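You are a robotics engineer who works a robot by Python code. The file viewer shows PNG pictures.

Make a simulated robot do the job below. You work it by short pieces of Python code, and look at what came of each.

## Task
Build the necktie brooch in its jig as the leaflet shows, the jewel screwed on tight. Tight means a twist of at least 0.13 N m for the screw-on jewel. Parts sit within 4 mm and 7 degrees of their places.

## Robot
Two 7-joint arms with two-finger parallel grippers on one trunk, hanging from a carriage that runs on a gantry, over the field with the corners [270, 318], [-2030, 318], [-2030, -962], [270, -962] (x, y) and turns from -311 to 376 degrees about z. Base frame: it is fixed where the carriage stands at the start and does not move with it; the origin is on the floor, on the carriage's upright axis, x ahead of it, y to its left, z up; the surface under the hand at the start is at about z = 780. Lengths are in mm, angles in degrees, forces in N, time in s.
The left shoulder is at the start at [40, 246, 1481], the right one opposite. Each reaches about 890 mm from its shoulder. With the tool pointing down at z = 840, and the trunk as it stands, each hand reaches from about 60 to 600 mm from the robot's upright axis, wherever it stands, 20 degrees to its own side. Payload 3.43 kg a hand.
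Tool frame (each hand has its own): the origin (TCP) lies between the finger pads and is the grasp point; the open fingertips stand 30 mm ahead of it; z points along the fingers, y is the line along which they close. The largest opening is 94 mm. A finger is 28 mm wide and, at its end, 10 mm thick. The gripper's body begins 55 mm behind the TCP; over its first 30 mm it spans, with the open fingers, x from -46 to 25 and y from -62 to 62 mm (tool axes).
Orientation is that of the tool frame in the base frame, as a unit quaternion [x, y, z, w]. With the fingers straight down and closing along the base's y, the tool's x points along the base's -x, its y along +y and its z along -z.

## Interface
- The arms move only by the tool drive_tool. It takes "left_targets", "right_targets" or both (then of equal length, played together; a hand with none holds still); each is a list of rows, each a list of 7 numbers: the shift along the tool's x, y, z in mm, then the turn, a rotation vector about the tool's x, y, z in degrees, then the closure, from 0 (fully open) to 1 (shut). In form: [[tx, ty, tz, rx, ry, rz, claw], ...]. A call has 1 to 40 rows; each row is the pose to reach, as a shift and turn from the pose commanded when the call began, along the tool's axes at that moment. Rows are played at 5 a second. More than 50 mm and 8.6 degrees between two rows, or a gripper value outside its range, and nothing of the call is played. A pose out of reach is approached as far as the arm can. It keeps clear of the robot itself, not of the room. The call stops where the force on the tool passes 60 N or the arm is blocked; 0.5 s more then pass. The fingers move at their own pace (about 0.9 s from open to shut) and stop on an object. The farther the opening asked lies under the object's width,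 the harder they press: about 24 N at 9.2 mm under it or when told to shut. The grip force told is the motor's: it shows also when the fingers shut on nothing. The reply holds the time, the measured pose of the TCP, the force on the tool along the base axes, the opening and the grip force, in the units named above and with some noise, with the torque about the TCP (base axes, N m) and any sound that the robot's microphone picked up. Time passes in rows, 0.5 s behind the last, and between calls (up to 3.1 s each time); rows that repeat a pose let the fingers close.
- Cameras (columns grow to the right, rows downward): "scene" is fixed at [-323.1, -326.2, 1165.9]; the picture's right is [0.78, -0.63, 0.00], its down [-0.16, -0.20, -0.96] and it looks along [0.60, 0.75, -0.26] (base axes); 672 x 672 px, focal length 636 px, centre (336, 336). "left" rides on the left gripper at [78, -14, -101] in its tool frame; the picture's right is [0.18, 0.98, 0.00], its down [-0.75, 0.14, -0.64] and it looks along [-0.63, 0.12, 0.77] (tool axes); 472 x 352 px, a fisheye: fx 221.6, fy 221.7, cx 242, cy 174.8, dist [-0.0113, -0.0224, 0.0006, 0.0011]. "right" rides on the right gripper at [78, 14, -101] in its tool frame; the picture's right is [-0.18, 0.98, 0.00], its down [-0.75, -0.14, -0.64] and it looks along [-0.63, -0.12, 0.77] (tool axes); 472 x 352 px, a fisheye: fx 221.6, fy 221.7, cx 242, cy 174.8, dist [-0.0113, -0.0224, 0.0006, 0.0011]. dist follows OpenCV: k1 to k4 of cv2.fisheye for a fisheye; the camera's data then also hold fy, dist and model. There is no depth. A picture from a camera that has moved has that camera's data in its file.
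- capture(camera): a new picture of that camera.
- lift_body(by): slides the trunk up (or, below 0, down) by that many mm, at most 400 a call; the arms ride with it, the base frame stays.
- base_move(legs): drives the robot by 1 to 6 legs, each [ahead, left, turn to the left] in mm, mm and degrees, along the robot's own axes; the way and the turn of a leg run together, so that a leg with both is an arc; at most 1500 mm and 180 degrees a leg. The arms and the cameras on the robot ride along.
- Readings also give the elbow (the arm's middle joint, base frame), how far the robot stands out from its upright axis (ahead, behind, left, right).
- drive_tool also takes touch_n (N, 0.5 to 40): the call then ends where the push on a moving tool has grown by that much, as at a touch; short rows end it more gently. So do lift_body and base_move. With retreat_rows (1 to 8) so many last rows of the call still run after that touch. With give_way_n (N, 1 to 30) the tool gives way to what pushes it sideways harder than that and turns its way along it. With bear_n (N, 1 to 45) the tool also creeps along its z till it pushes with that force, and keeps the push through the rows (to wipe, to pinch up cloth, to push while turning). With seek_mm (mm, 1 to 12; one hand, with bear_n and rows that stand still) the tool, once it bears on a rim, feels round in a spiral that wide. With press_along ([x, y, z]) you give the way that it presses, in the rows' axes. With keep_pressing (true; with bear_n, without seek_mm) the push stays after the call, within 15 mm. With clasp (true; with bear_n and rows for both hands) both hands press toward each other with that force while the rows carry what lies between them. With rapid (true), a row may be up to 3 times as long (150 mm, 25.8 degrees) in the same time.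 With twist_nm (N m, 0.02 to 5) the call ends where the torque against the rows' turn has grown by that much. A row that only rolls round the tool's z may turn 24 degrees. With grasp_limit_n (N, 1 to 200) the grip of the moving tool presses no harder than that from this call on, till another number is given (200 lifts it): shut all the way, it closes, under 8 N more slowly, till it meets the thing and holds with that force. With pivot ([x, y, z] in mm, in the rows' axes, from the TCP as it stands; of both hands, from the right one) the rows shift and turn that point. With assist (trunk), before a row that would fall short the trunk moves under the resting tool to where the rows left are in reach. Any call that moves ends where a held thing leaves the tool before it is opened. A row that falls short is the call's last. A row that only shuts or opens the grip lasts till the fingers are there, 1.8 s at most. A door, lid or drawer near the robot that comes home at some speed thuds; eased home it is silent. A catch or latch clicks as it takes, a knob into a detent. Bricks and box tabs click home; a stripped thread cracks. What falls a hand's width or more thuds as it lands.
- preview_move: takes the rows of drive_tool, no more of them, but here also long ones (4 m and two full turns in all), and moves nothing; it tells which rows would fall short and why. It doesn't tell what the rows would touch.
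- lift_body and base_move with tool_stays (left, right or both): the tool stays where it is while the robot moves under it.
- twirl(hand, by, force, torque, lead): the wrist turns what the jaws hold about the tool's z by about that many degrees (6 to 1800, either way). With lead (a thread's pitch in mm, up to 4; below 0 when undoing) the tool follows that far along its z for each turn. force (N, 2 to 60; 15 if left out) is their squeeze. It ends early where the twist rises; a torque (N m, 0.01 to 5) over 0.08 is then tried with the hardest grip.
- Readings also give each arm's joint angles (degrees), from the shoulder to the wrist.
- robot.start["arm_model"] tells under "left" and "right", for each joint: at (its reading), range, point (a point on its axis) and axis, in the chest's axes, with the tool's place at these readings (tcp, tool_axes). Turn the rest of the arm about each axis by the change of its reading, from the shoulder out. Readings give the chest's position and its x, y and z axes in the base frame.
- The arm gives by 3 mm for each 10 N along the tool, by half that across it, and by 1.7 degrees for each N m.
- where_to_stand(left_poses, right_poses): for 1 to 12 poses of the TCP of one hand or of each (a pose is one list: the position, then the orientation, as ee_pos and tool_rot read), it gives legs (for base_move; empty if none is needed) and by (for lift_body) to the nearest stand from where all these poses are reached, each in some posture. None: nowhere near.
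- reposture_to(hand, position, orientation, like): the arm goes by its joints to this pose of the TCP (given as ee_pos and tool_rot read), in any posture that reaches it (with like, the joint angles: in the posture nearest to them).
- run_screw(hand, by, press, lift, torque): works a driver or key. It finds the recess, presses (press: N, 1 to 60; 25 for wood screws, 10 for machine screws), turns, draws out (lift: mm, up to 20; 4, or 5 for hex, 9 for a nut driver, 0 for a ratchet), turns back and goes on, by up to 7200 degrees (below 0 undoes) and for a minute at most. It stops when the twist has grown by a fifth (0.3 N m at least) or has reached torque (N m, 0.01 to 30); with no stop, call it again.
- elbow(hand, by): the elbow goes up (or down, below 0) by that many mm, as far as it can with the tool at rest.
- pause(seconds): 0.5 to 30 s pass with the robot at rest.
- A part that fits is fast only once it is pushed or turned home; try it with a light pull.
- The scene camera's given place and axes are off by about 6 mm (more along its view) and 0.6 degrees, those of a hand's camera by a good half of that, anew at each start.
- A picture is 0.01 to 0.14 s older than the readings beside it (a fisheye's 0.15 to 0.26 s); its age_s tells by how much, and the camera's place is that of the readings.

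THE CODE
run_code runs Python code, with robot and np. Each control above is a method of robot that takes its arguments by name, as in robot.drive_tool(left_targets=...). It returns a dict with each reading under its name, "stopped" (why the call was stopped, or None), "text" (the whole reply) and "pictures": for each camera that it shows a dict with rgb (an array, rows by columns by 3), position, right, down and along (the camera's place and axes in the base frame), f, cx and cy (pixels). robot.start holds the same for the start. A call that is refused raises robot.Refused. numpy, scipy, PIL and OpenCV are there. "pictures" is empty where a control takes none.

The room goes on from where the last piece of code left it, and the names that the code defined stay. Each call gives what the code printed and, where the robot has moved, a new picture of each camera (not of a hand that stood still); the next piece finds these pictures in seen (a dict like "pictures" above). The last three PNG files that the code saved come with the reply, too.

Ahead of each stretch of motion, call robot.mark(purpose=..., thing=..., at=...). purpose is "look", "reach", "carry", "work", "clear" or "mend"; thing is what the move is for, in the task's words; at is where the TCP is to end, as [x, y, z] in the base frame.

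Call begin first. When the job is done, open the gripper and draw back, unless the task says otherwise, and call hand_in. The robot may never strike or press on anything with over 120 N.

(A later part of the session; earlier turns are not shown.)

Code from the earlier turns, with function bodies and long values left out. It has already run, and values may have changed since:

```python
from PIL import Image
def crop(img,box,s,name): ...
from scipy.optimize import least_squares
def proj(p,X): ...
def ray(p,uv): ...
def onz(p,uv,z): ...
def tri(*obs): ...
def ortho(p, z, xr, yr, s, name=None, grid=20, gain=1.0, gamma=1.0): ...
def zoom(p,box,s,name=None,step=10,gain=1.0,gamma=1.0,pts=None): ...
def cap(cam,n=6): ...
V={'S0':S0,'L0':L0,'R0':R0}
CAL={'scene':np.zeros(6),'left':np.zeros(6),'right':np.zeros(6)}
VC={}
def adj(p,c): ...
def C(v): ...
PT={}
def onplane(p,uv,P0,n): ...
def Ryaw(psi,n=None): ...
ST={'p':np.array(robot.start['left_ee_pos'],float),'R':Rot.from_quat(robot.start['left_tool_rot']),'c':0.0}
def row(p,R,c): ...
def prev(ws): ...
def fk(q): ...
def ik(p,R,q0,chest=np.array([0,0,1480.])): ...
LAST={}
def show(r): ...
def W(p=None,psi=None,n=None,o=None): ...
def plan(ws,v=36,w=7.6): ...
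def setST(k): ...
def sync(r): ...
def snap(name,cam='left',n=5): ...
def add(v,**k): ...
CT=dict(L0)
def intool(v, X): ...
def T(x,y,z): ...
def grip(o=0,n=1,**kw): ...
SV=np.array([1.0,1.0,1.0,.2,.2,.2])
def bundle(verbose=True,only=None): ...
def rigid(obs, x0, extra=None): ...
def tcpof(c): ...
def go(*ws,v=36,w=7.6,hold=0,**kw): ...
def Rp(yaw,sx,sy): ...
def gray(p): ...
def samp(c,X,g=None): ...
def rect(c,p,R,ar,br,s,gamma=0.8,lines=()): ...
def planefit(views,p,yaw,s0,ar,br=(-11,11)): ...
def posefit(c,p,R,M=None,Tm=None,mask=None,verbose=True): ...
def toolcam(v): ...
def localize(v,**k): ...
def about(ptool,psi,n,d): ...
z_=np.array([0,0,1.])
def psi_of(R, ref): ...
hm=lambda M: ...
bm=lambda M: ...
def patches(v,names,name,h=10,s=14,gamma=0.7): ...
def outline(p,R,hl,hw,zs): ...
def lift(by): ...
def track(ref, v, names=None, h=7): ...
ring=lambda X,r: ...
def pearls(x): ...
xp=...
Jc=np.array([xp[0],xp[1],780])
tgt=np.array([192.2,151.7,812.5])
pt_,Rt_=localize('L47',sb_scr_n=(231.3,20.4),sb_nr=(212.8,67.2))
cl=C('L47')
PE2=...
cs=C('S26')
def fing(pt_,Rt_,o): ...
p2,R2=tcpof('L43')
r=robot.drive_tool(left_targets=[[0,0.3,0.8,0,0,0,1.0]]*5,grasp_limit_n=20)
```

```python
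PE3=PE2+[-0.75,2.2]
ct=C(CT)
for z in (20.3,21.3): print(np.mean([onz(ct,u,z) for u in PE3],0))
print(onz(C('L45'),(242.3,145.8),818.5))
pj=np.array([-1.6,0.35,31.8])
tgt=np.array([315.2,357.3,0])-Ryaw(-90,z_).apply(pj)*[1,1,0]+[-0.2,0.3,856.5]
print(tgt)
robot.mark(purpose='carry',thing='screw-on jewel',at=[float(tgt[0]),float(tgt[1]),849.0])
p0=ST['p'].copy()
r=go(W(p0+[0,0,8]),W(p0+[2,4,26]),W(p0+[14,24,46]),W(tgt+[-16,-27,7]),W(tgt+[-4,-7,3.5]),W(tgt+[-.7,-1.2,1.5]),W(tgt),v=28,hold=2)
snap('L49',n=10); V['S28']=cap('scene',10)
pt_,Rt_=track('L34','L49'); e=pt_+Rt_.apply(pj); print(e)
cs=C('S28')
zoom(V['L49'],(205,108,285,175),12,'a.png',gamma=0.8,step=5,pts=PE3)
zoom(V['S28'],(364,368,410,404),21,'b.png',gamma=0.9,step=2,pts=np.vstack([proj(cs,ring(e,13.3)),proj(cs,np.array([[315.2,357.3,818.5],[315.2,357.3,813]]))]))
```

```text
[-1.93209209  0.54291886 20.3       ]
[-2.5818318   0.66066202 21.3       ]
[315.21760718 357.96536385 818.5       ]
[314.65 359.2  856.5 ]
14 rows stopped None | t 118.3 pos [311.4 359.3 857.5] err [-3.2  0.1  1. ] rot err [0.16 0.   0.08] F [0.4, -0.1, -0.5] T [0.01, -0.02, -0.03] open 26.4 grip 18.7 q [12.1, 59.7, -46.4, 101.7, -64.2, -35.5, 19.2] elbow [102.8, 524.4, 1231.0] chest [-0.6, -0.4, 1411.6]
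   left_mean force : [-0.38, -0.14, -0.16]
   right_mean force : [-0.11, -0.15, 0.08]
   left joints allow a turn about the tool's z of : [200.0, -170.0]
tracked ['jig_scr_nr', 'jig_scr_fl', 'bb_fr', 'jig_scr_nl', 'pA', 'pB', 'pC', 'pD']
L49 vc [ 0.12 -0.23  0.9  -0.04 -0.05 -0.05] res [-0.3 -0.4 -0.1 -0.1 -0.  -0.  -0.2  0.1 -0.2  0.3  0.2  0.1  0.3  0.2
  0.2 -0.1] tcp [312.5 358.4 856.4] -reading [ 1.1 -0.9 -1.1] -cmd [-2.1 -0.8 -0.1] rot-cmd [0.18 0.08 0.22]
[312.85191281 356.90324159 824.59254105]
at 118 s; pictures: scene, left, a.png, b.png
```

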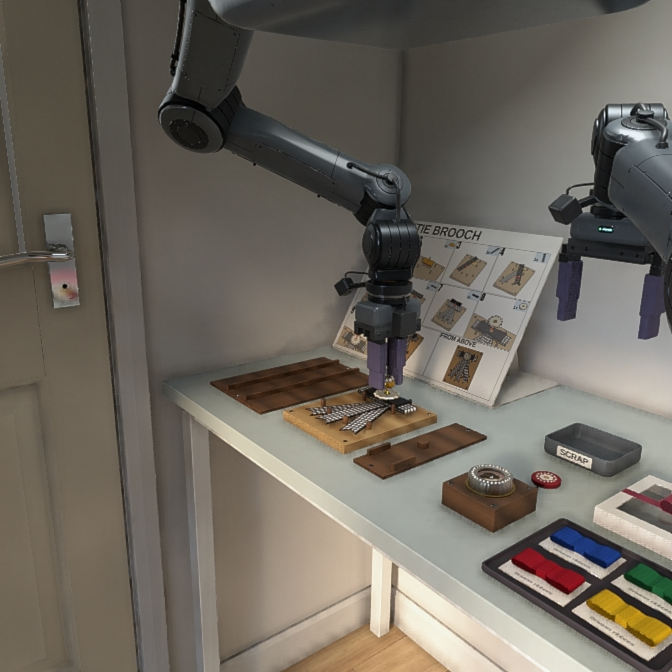

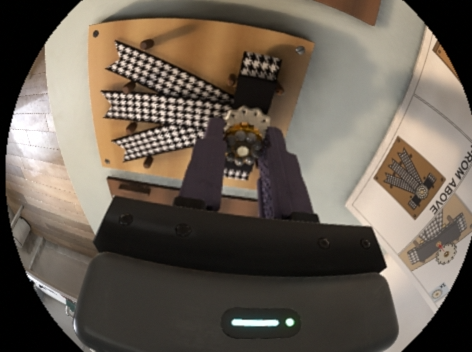

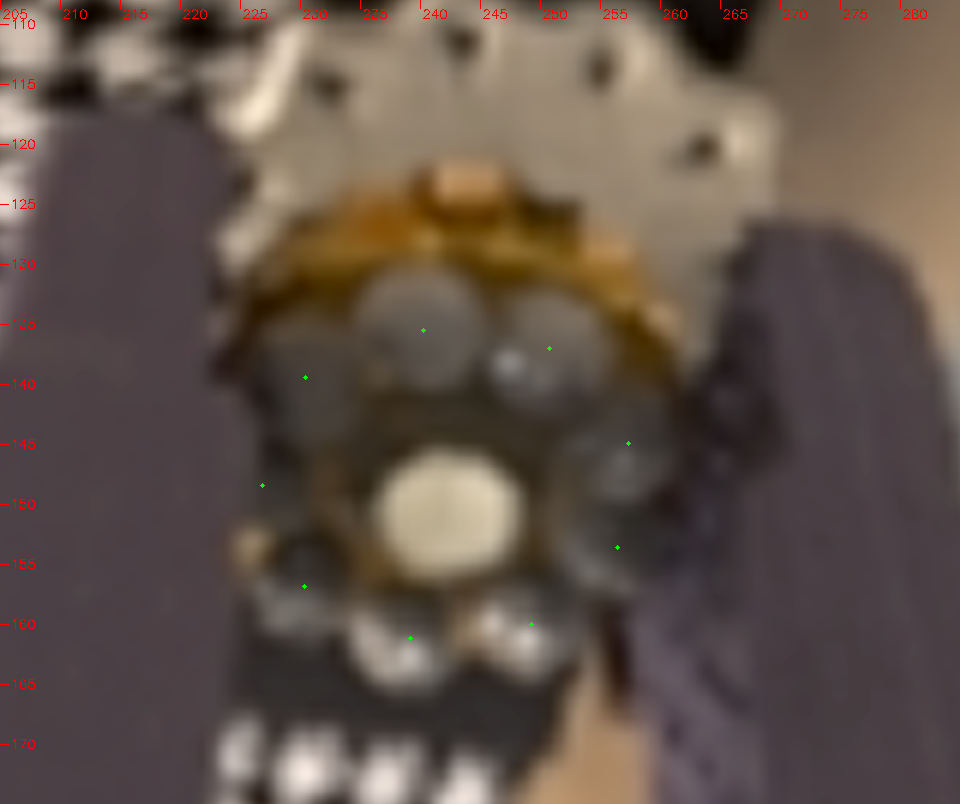

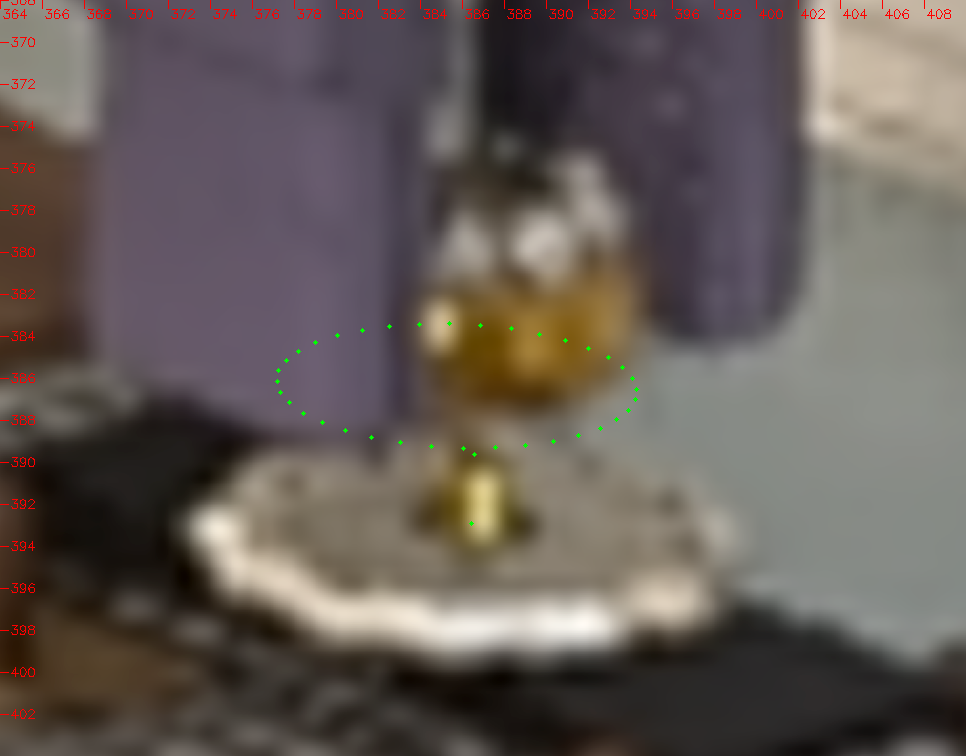

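```python
cl=C('L49')
PE3=np.array([(230.1,139.6),(240.0,135.3),(250.7,137.0),(257.0,145.0),(256.3,153.7),(249.2,160.0),(239.0,161.2),(230.1,156.9),(226.6,148.4)])
for z in (834.5,835.5,836.5,837.5):
    s=least_squares(lambda y:(proj(cl,pearls([y[0],y[1],z,y[2],y[3]]))-PE3).ravel(),[313,357,10,2.6]); x=[s.x[0],s.x[1],z,s.x[2],s.x[3]]
    print(np.round(x,2),np.abs(s.fun).max().round(2),'in tool',Rt_.inv().apply(np.array(x[:3])-pt_).round(2)); print('    ',proj(cs,pearls(x))[4:8].round(1).tolist())
    if z==835.5: xq=x
# lace holes: now and when held
h49=np.array([(232.5,115.2),(243.4,111.4),(255.0,113.8),(263.4,120.3)])
h45=np.array([(227.4,125.2),(239.6,120.3),(252.6,122.9),(261.8,130.4),(264.8,140.8),(262.3,150.8),(254.3,158.2),(243.4,161.3),(231.7,160.6),(222.3,153.8),(218.2,144.6)])
A=np.array([onz(cl,u,812.3) for u in h49]); B=np.array([onz(C('L45'),u,812.3) for u in h45])
print((A-B[:4]).round(2))
s=least_squares(lambda y:np.hypot(B[:,0]-y[0],B[:,1]-y[1])-y[2],[315,357,16]); print(s.x, onz(C('L45'),(242.1,143.3),813.1))
V['S28']=cap('scene',24); cs=C('S28')
zoom(V['S28'],(374,370,402,400),32,'b.png',gamma=0.9,step=2,pts=np.vstack([proj(cs,pearls(xq)),proj(cs,np.array([[315.2,357.3,818.5],[315.2,357.3,813]]))]))
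```

```text
[313.12 355.47 834.5   10.38   2.59] 0.36 in tool [-3.01  0.6  21.89]
     [[392.4, 379.6], [393.3, 381.1], [391.1, 382.4], [386.8, 382.8]]
[313.   356.11 835.5   10.3    2.59] 0.36 in tool [-2.36  0.48 20.89]
     [[392.0, 378.9], [392.9, 380.4], [390.7, 381.7], [386.4, 382.1]]
[312.89 356.76 836.5   10.21   2.59] 0.36 in tool [-1.71  0.37 19.89]
     [[391.7, 378.2], [392.6, 379.7], [390.4, 380.9], [386.1, 381.3]]
[312.77 357.4  837.5   10.13   2.59] 0.36 in tool [-1.06  0.25 18.89]
     [[391.3, 377.5], [392.2, 379.0], [390.0, 380.2], [385.8, 380.6]]
[[ 0.11  0.24  0.  ]
 [ 0.04 -0.28  0.  ]
 [-0.05 -0.24  0.  ]
 [-0.04  0.15  0.  ]]
[314.70518619 356.69997521  16.27159902] [315.32692942 356.51783123 813.1       ]
at 118 s; pictures: b.png
```

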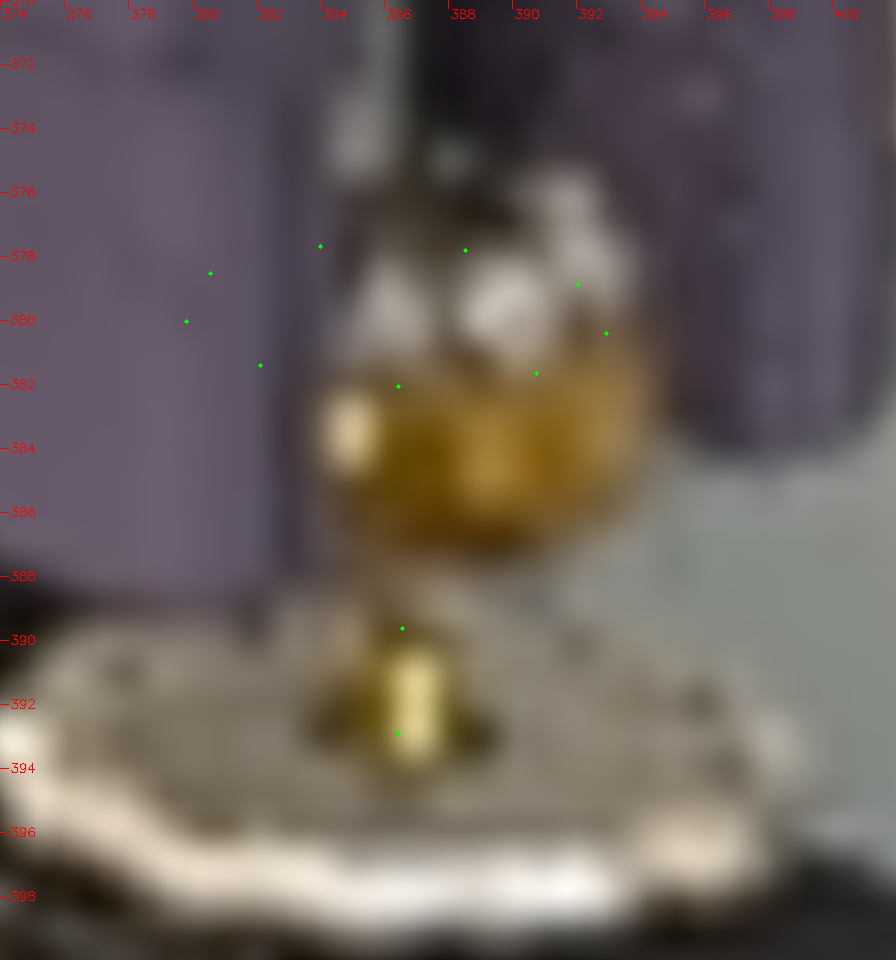

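```python
pq=np.array([-1.3,0.3,19.3]); pj=np.array([-1.3,0.3,31.0])
p0=ST['p'].copy()
r=go(W(p0+[1.0,-0.1,-4.0]),v=2,hold=1)
snap('L50',n=10); V['S29']=cap('scene',20)
pt_,Rt_=track('L34','L50'); e=pt_+Rt_.apply(pj); print(e)
cs=C('S29'); q=pt_+Rt_.apply(pq)
zoom(V['S29'],(374,370,402,400),32,'b.png',gamma=0.9,step=2,pts=np.vstack([proj(cs,pearls([*q,10.2,2.59])),proj(cs,ring(e,13.4)),proj(cs,np.array([[315.2,357.3,818.5],[315.2,357.3,813]]))]))
```

```text
4 rows stopped None | t 119.2 pos [313.7 358.  853.7] err [-1.9 -1.1  1.2] rot err [0.16 0.   0.08] F [-0.1, 0.5, -0.6] T [-0.03, 0.0, 0.03] open 26.4 grip 18.6 q [12.2, 59.2, -46.6, 100.8, -63.7, -35.6, 18.5] elbow [100.7, 523.5, 1227.5] chest [-0.6, -0.4, 1411.6]
   left joints allow a turn about the tool's z of : [200.0, -170.0]
tracked ['jig_scr_nr', 'jig_scr_fl', 'bb_fr', 'jig_scr_nl', 'pA', 'pB', 'pC', 'pD']
L50 vc [ 0.71 -0.2   0.72  0.01  0.01 -0.02] res [-0.2 -0.3  0.  -0.  -0.1 -0.1 -0.2  0.1 -0.1  0.2  0.2  0.1  0.2  0.2
  0.2 -0.1] tcp [314.1 358.6 852.8] -reading [ 0.4  0.6 -0.9] -cmd [-1.5 -0.5  0.3] rot-cmd [ 0.14 -0.05  0.3 ]
[314.48051728 357.33205952 821.83661303]
at 119 s; pictures: scene, left, b.png
```

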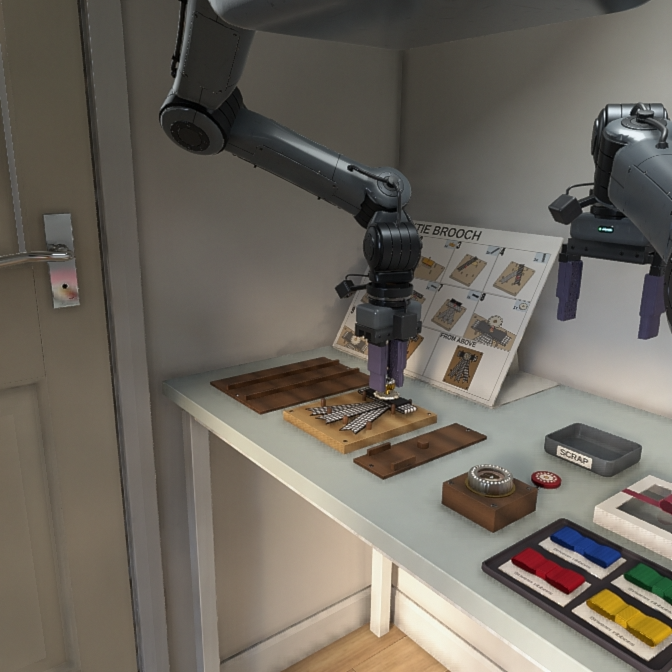

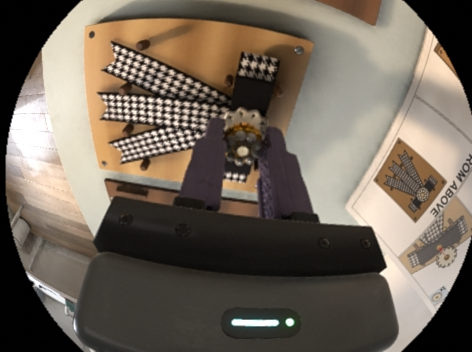

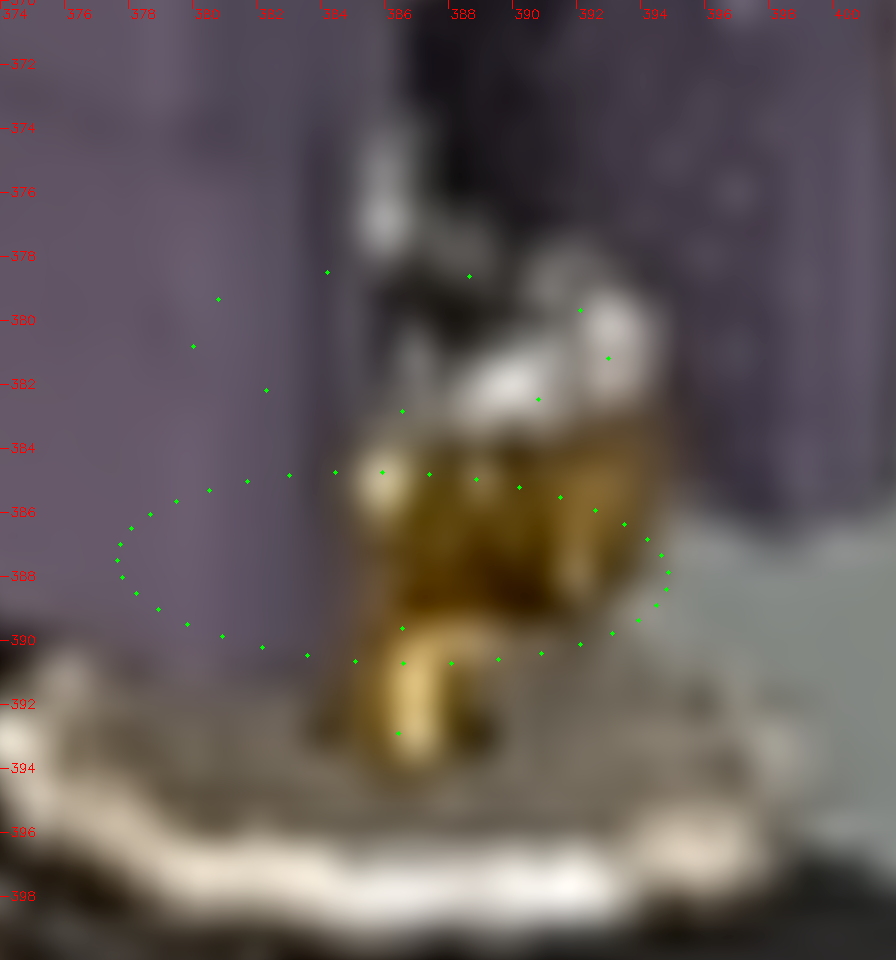

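```python
p0=ST['p'].copy()
r=go(W(p0+[0.4,0,-1.5]),W(p0+[0.4,0,-9.0]),v=1.3,touch_n=2.0)
print(r['text'])
snap('L51',n=10); V['S30']=cap('scene',20)
pt_,Rt_=track('L34','L51'); e=pt_+Rt_.apply(pj); print(e)
cs=C('S30'); q=pt_+Rt_.apply(pq)
zoom(V['S30'],(374,372,402,402),32,'b.png',gamma=0.9,step=2,pts=np.vstack([proj(cs,pearls([*q,10.2,2.59])),proj(cs,ring(e,13.4)),proj(cs,np.array([[315.2,357.3,818.5],[315.2,357.3,813]]))]))
zoom(V['L51'],(205,108,285,175),12,'a.png',gamma=0.8,step=5,pts=PE3)
```

```text
8 rows stopped stopped in row 5 (left hand): the force on the tool changed by as much as was asked; the commanded pose now lies on the row's line, as far along as the tool got | t 120.7 pos [314.7 358.7 848.2] err [-1.3 -0.4  0. ] rot err [0.16 0.   0.08] F [0.2, -0.2, 0.3] T [0.02, -0.03, 0.01] open 26.4 grip 18.5 q [12.3, 58.6, -46.8, 99.8, -63.2, -35.7, 17.8] elbow [103.9, 521.1, 1225.2] chest [-0.6, -0.4, 1411.6]
   left joints allow a turn about the tool's z of : [200.0, -170.0]
   stopped in row 5 (left hand) : the force on the tool changed by as much as was asked; the commanded pose now lies on the row's line, as far along as the tool got
clock: 120.7
left_ee_pos: [314.7, 358.7, 848.2]
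left_tool_rot: [0.707, 0.708, 0.001, -0.001]
left_ft_force: [0.2, -0.2, 0.3]
left_torque: [0.02, -0.03, 0.01]
left_opening: 26.4
left_grasp_force: 18.5
left_joint angles: [12.3, 58.6, -46.8, 99.8, -63.2, -35.7, 17.8]
left_elbow: [103.9, 521.1, 1225.2]
right_ee_pos: [386.6, 56.8, 1002.5]
right_tool_rot: [0.001, 1.0, 0.0, 0.0]
right_ft_force: [0.8, 0.1, -0.2]
right_torque: [-0.03, 0.04, 0.01]
right_opening: 94.1
right_grasp_force: 0.1
right_joint angles: [12.5, -7.6, -43.6, 97.0, 8.8, -111.4, 35.8]
right_elbow: [134.2, -176.3, 1091.1]
left joints allow a turn about the tool's z of: [200.0, -170.0]
trunk travel left (down, up): [-645.0, 136.0]
robot x, y, heading: [2.5, 0.1, -0.0]
stands out: [442.0, 94.0, 605.0, 311.0]
chest position: [-0.6, -0.4, 1411.6]
chest axes: [[1.0, 0.0, 0.0], [0.0, 1.0, 0.0], [0.0, 0.0, 1.0]]
stopped in row 5 (left hand): the force on the tool changed by as much as was asked; the commanded pose now lies on the row's line, as far along as the tool got
tracked ['jig_scr_nr', 'bb_fr', 'jig_scr_nl', 'pA', 'pB', 'pC', 'pD']
L51 vc [ 0.55 -0.26  1.07 -0.03 -0.02  0.  ] res [-0.2 -0.4 -0.2  0.  -0.2 -0.1 -0.1  0.3  0.3  0.1  0.2  0.2  0.1 -0.2] tcp [315.6 358.1 848.3] -reading [ 0.9 -0.6  0.1] -cmd [-0.5 -1.   0.1] rot-cmd [ 0.16 -0.04  0.26]
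[315.88098765 356.85377985 817.30162171]
at 121 s; pictures: scene, left, b.png, a.png
```

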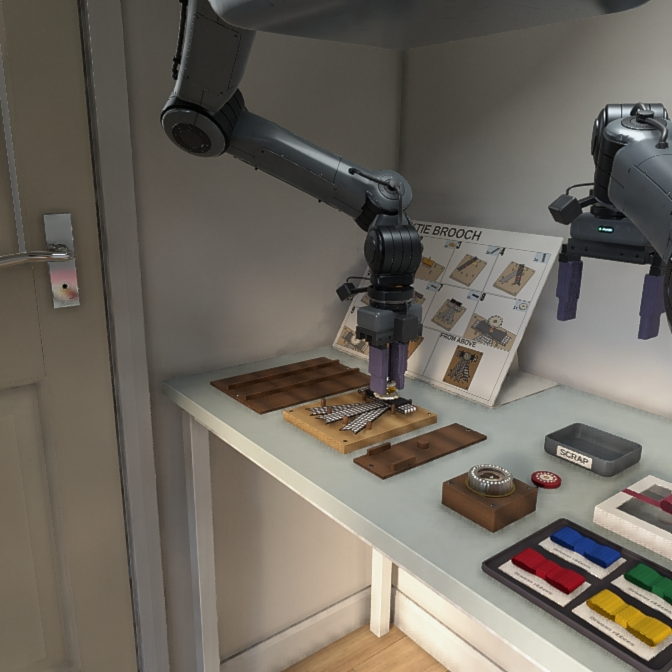

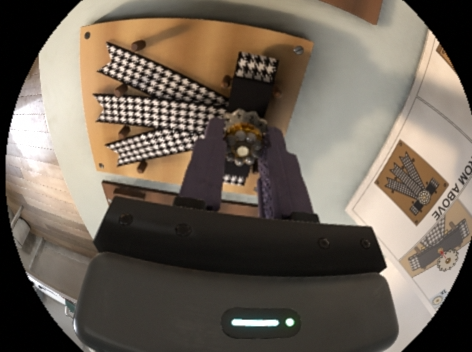

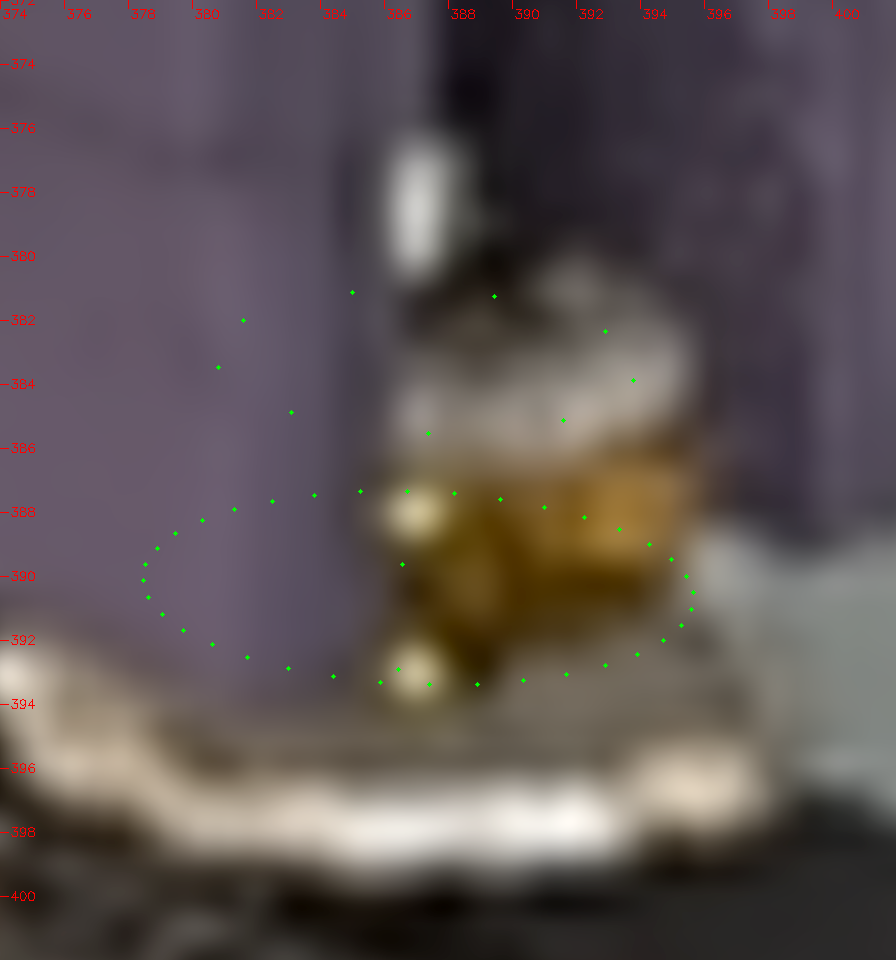

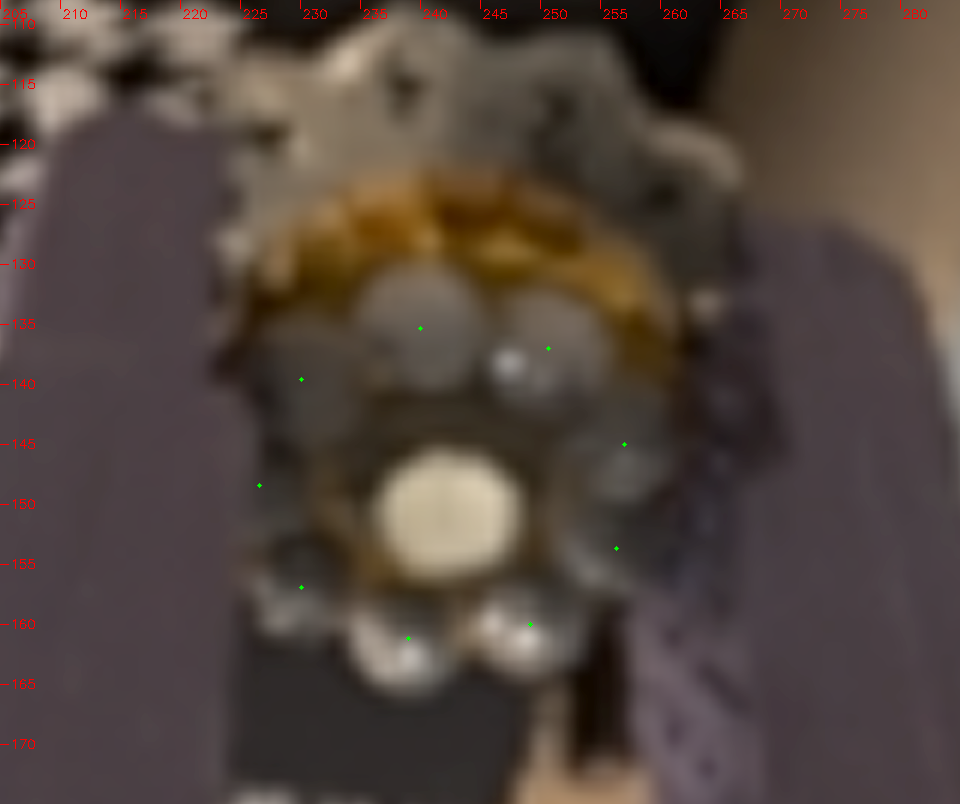

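```python
import pprint; pprint.pprint(robot.start['arm_model']['left'],width=160)
rows=[[0,0,0,0,0,15*(i+1),1] for i in range(12)]
print(robot.preview_move(left_targets=rows)['text'])
print(robot.twirl.__doc__)
```

```text
{'at': [-21.81, 113.81, -56.81, 122.46, -9.01, -10.0, 104.49],
 'axis': [[0.0, -1.0, 0.0],
          [0.9284, 0.0, -0.3715],
          [-0.15, -0.9149, -0.3749],
          [-0.963, 0.221, -0.154],
          [-0.2467, -0.9533, 0.1743],
          [-0.9681, 0.2505, 0.0001],
          [0.0003, 0.0006, 1.0]],
 'point': [[40.0, 173.2, 0.0],
           [40.0, 246.2, 0.0],
           [55.2, 339.2, 38.1],
           [97.8, 566.7, 98.4],
           [136.2, 538.2, -182.3],
           [132.8, 525.1, -259.3],
           [132.8, 525.0, -314.3]],
 'range': [[-66.0, 170.0], [-23.0, 147.0], [-147.0, 147.0], [2.0, 144.0], [-84.0, 84.0], [-115.0, 115.0], [-172.0, 172.0]],
 'slides': [False, False, False, False, False, False, False],
 'tcp': [132.7, 524.9, -449.3],
 'tool_axes': [[-1.0, 0.0003, 0.0003], [0.0003, 1.0, -0.0006], [-0.0003, -0.0006, -1.0]]}
every row is in reach
None
at 121 s; pictures: scene
```

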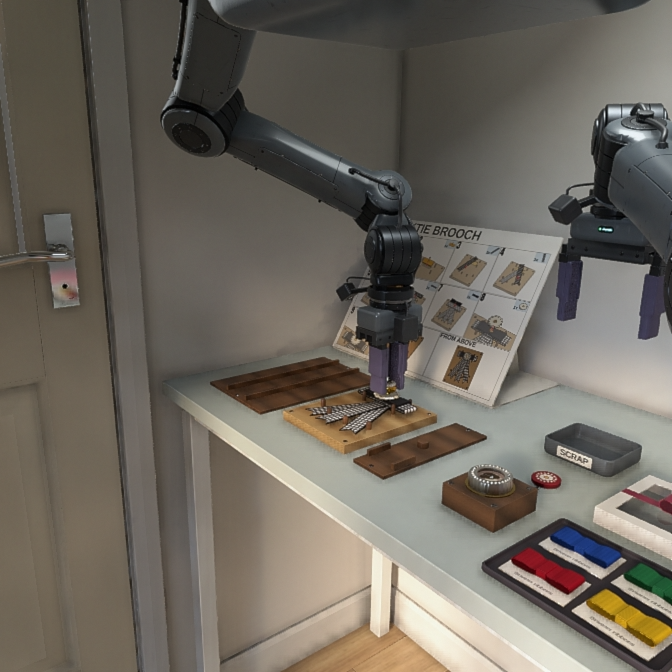

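```python
robot.mark(purpose='work',thing='screw-on jewel',at=[315.0,358.8,844.0])
ang=[0,6,18]+list(range(33,166,15))+[168]
rows=[[0.3,-0.55,0.2,0,0,t,1] for t in ang]
r=robot.drive_tool(left_targets=rows,bear_n=3,twist_nm=0.1); 
print(r['text']); LAST['r']=r
cmd_xy=T(0.3,-0.55,0.2); sync(r); print(ST, cmd_xy)
snap('L52',n=10); V['S31']=cap('scene',20)
zoom(V['S31'],(352,366,422,418),14,'b.png',gamma=0.9,step=5)
zoom(V['L52'],(205,108,285,175),12,'a.png',gamma=0.8,step=5,pts=PE3)
```

```text
clock: 123.8
left_ee_pos: [314.9, 357.9, 846.4]
left_tool_rot: [0.775, -0.632, 0.003, -0.002]
left_ft_force: [0.4, -2.5, 2.8]
left_torque: [0.02, -0.04, 0.06]
left_opening: 26.4
left_grasp_force: 19.3
left_joint angles: [29.7, 63.1, -71.9, 100.7, -54.7, -29.8, -144.9]
left_elbow: [137.6, 535.3, 1260.4]
right_ee_pos: [386.7, 56.6, 1002.6]
right_tool_rot: [0.001, 1.0, 0.0, 0.0]
right_ft_force: [-0.8, 0.2, 0.4]
right_torque: [-0.02, -0.01, 0.02]
right_opening: 94.1
right_grasp_force: 0.0
right_joint angles: [12.5, -7.6, -43.6, 97.0, 8.8, -111.4, 35.8]
right_elbow: [134.2, -176.3, 1091.1]
left joints allow a turn about the tool's z of: [30.0, -340.0]
trunk travel left (down, up): [-645.0, 136.0]
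robot x, y, heading: [2.5, 0.1, -0.0]
stands out: [442.0, 94.0, 611.0, 311.0]
chest position: [-0.6, -0.5, 1411.6]
chest axes: [[1.0, 0.0, 0.0001], [0.0, 1.0, -0.0001], [-0.0001, 0.0001, 1.0]]
{'p': array([314.9, 357.9, 846.4]), 'R': Rotation.from_matrix(array([[ 2.01183527e-01, -9.79527269e-01,  7.17755499e-03],
                            [-9.79551268e-01, -2.01193526e-01, -6.91957099e-04],
                            [ 2.12186844e-03, -6.89157272e-03, -9.99974002e-01]])), 'c': 0.0, 'psi': np.float64(-258.3933776061663), 'n': array([-7.17755499e-03,  6.91957099e-04,  9.99974002e-01]), 'o': 0.0} [315.5        359.4        847.99850208]
at 124 s; pictures: scene, left, b.png, a.png
```

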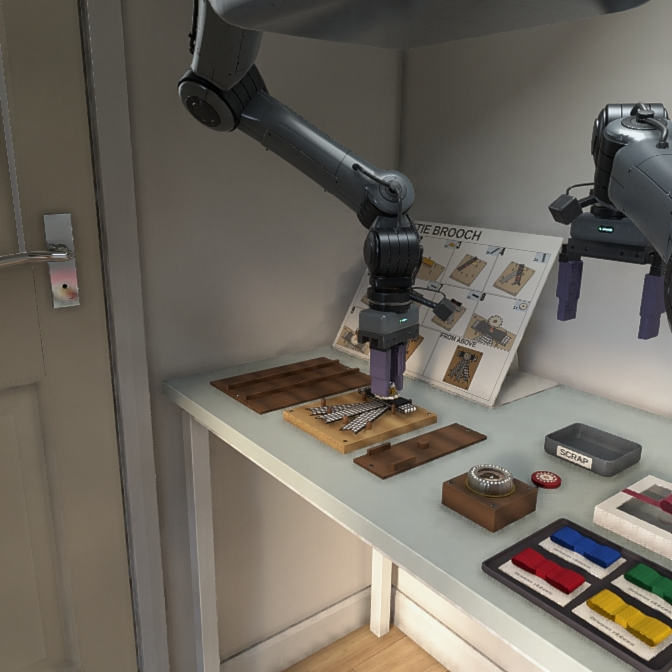

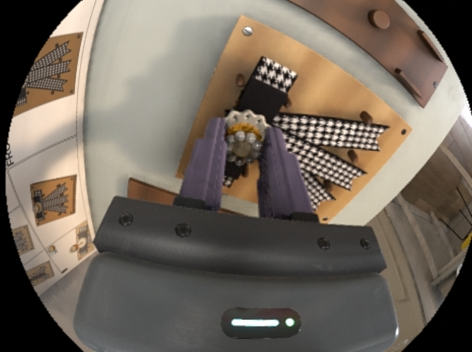

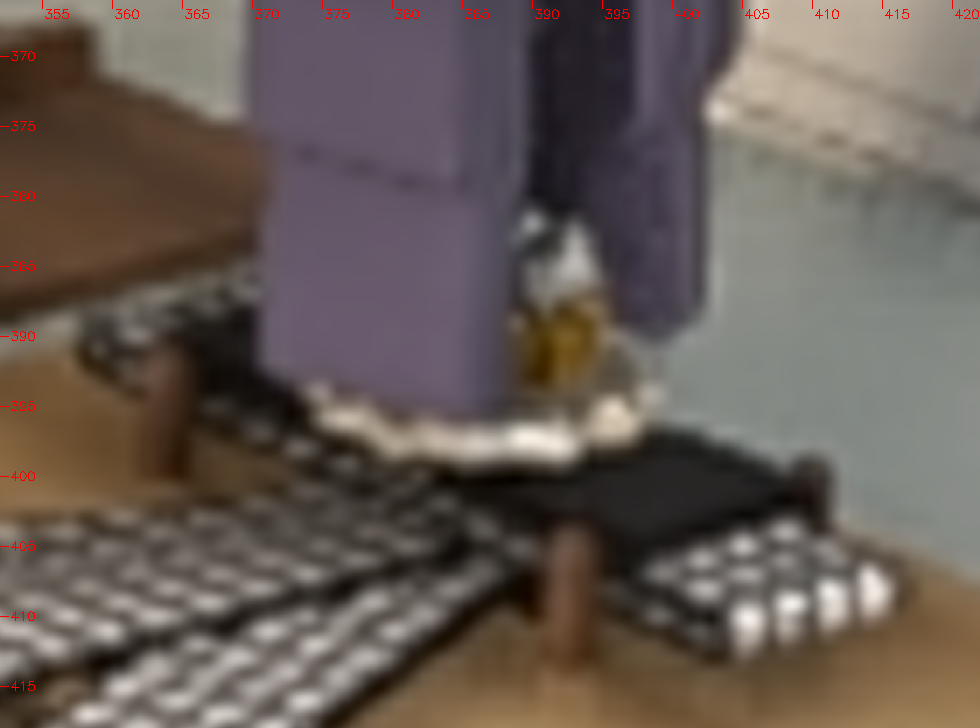

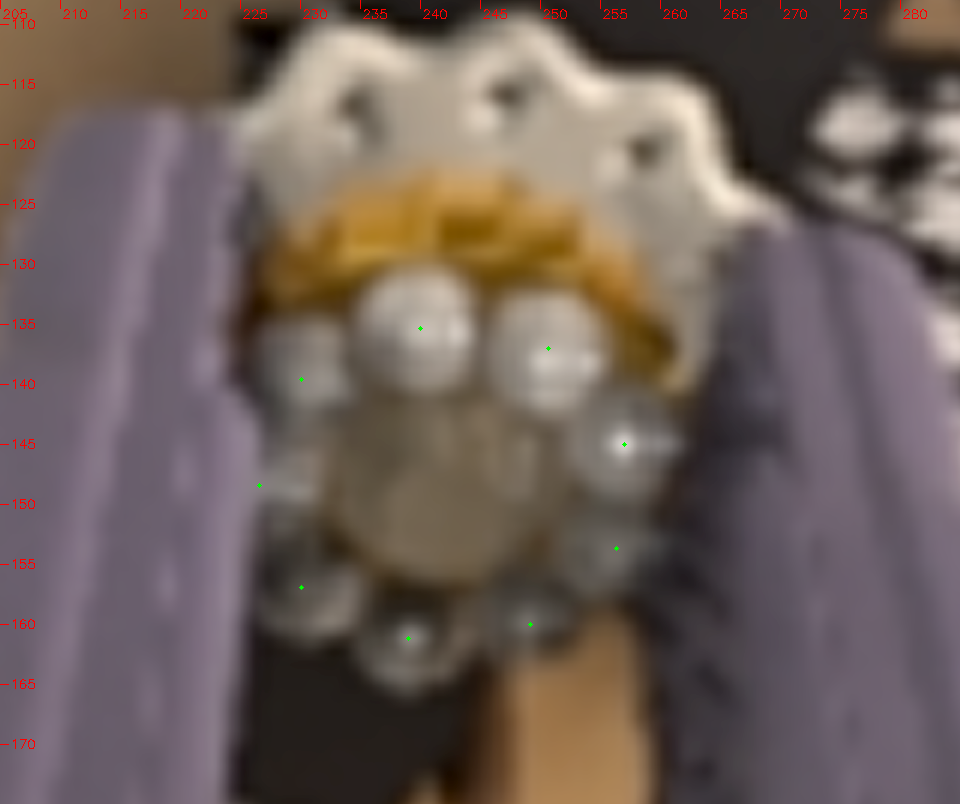

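```python
print({n:proj(C('L52'),PT[n]).round(1).tolist() for n in PT if n.startswith(('jig_scr','sb_scr','p','bb'))})
try:
    pt_,Rt_=track('L34','L52')
except Exception as ex: print(ex)
cl=C('L52')
zoom(V['L52'],(170,0,460,230),3.6,'a.png',gamma=0.9,step=10,pts=[proj(cl,PT[n]) for n in PT if n.startswith(('jig_scr','sb_scr','p'))])
h52=np.array([(234.6,116.9),(247.2,116.0),(258.8,120.6)]); h51=np.array([(238.7,115.3),(251.3,117.4),(260.4,124.3)])
ct=C(CT)
# lace holes (radius 16.3 about the jewel's axis): depth in the tool frame at which they fit
for h in (h51,h52):
    for z in (32,33,34,35,36,37): 
        P=np.array([onz(ct,u,z) for u in h]); print(z,np.hypot(P[:,0]+1.3,P[:,1]-.3).round(2),end=' | ')
    print()
cs=C('S31'); q=pt_+Rt_.apply(pq)
Image.fromarray(np.hstack([zoom(V[k],(380,374,406,402),20,None,gamma=0.9,step=2) for k in ('S30','S31')])).save('b.png')
```

```text
{'jig_scr_nr': [403.8, 126.9], 'jig_scr_fr': [240.7, 31.6], 'jig_scr_fl': [187.3, 175.9], 'sb_scr_n': [433.5, 76.9], 'sb_scr_f': [254.5, -48.9], 'bb_fr': [131.0, 183.9], 'bb_fl': [131.4, 252.3], 'bb_nl': [266.7, 282.2], 'pegA_top': [367.0, 115.8], 'pegB_top': [354.7, 156.0], 'pegE_top': [284.4, 103.1], 'post_top0': [119.8, 185.2], 'post_bot0': [130.0, 165.8], 'bb_scr_f': [134.8, 227.0], 'pegC_top': [330.8, 186.9], 'pegD_top': [298.9, 206.5], 'pegF_top': [245.2, 175.3], 'pegH_top': [204.4, 162.1], 'post': [241.4, 140.5], 'pegG_top': [235.5, 82.7], 'jig_scr_nl': [328.4, 216.9], 'pA': [368.1, 117.6], 'pB': [355.5, 157.6], 'pC': [331.2, 187.6], 'pD': [298.9, 207.9]}
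tracked ['jig_scr_nr', 'jig_scr_nl']
L52 vc [ 1.12 -2.05  0.11 -0.11  0.33 -0.65] res [-0.7 -0.5  0.9  0.5] tcp [313.9 354.5 844. ] -reading [-1.  -3.4 -2.4] -cmd [-1.  -3.4 -2.4] rot-cmd [0.29 0.14 0.86]
32 [18.13 17.53 16.7 ] | 33 [17.67 17.11 16.42] | 34 [17.22 16.68 16.15] | 35 [16.76 16.26 15.9 ] | 36 [16.31 15.84 15.66] | 37 [15.85 15.42 15.43] | 
32 [17.54 17.79 17.95] | 33 [17.1  17.34 17.61] | 34 [16.66 16.89 17.29] | 35 [16.23 16.43 16.97] | 36 [15.8  15.98 16.66] | 37 [15.36 15.53 16.36] |
at 124 s; pictures: a.png, b.png
```

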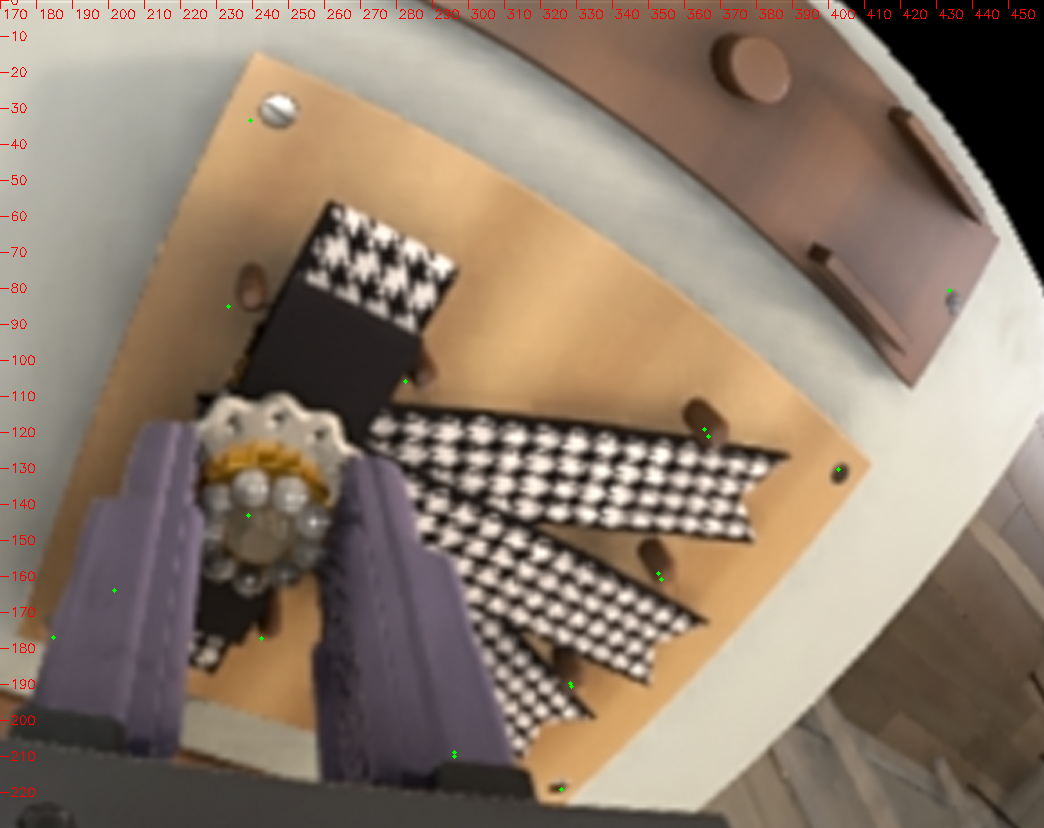

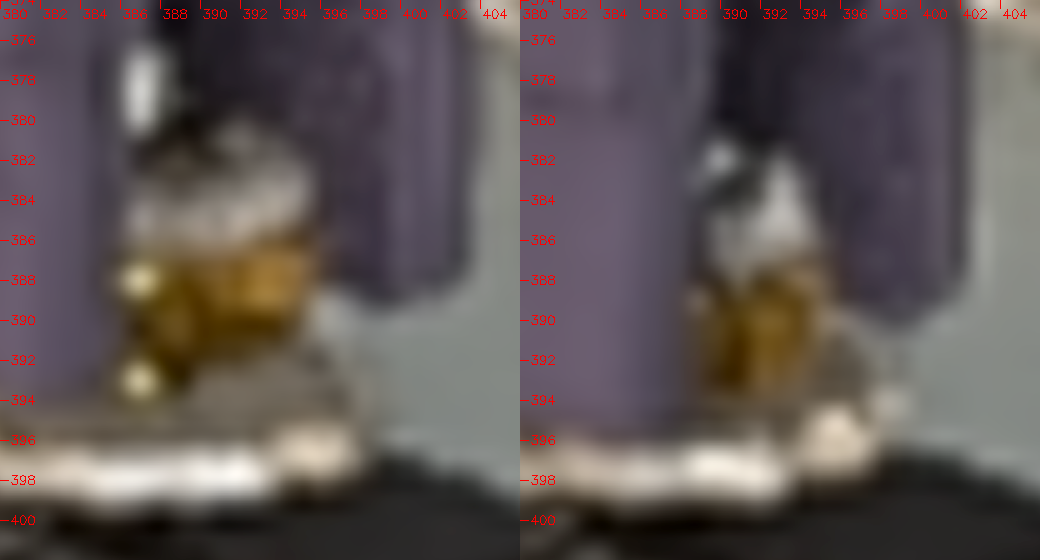

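```python
k=dict(jig_scr_fr=(247.3,30.8),jig_scr_nr=(403.2,131.3),sb_scr_n=(434.3,83.7),jig_scr_nl=(324.9,218.8),pA=(367.3,120.5),pB=(353.7,160.2),pegG_top=(239.6,82.5))
X=np.array([PT[n] for n in k]); uv=np.array(list(k.values()))
s=least_squares(lambda x:np.concatenate([x/SV/10,((proj(adj(V['L52'],CAL['left']+x),X)-uv)/0.35).ravel()]),np.zeros(6)); VC['L52']=s.x
pt_,Rt_=tcpof('L52'); print(s.x.round(2),(s.fun[6:]*.35).round(1),pt_,(Rt_*ST['R'].inv()).as_rotvec(degrees=True),pt_+Rt_.apply(pj))
print(V['L52']['Rt'].as_quat(), V['L52']['position'], V['L52']['right'], seen['left']['position'], seen['left']['right'])
ortho(C('L52'),806,(165,360),(275,440),5.5,'a.png',grid=10,gamma=0.8)
```

```text
[-2.59  1.75 -1.61  0.08  0.91 -2.01] [-0.6  0.7 -0.4  0.4 -0.4 -0.   0.1 -0.5  0.8  0.7  0.5 -0.1 -0.  -1. ] [315.69453938 356.75901697 847.47199572] [ 0.26282351 -0.3330302   2.28284314] [315.49176423 358.08218154 816.47218737]
[ 0.77497598 -0.63198041  0.00299991 -0.00199994] [344.4 283.1 945.8] [-0.92577686 -0.37805686 -0.00319647] [344.4 283.1 945.8] [-0.9258 -0.3781 -0.0032]
at 124 s; pictures: a.png
```

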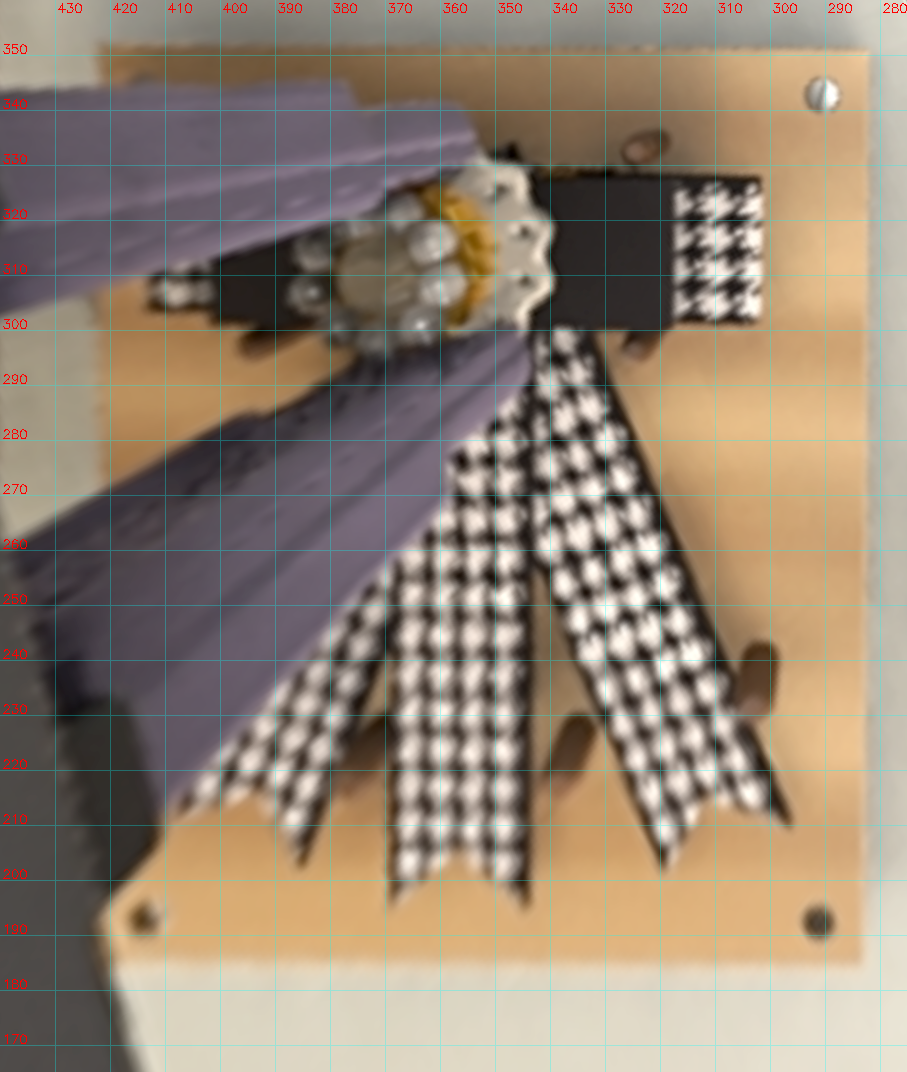

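```python
c=1-35/94
rows=[[0,0,0,0,0,0,c],[0,0,-1.2,0,0,-6,c]]+[[0,0,-1.2,0,0,-t,c] for t in (26,49,72,95,118,141,160,168)]
r=robot.drive_tool(left_targets=rows); LAST['r']=r
setST([315.5,359.4,r['left_ee_pos'][2],-90,0,0,35]); show(r)
snap('L53',n=10); V['S32']=cap('scene',20)
pt_,Rt_=track('L34','L53'); print(pt_+Rt_.apply([-0.9,0.3,30]))
cs=C('S32')
zoom(V['S32'],(364,372,410,404),21,'b.png',gamma=0.9,step=2,pts=np.vstack([proj(cs,fing(pt_,Rt_,35))]))
zoom(V['L53'],(205,108,285,175),12,'a.png',gamma=0.8,step=5,pts=PE3)
```

```text
stopped None | t 126.7 pos [314.7 359.2 847.4] err [-0.8 -0.2  0. ] rot err [0.24 0.4  0.24] F [-0.2, -0.5, -1.8] T [0.01, 0.01, -0.01] open 35.2 grip 0.0 q [12.2, 58.1, -46.4, 99.1, -63.5, -35.7, 17.4] elbow [103.0, 522.6, 1223.3] chest [-0.6, -0.4, 1411.6]
   left joints allow a turn about the tool's z of : [200.0, -170.0]
tracked ['jig_scr_nr', 'bb_fr', 'jig_scr_nl', 'pA', 'pB', 'pC', 'pD']
L53 vc [-1.18 -1.08 -0.66  0.15 -0.13  0.11] res [-0.1 -0.4 -0.1 -0.1  0.2 -0.3 -0.2  0.2  0.2  0.   0.1  0.4 -0.3 -0.1] tcp [315.5 358.1 846. ] -reading [ 0.8 -1.1 -1.4] -cmd [ 0.  -1.3 -1.4] rot-cmd [0.25 0.32 0.28]
[315.65669636 357.35650897 815.99669235]
at 127 s; pictures: scene, left, b.png, a.png
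```

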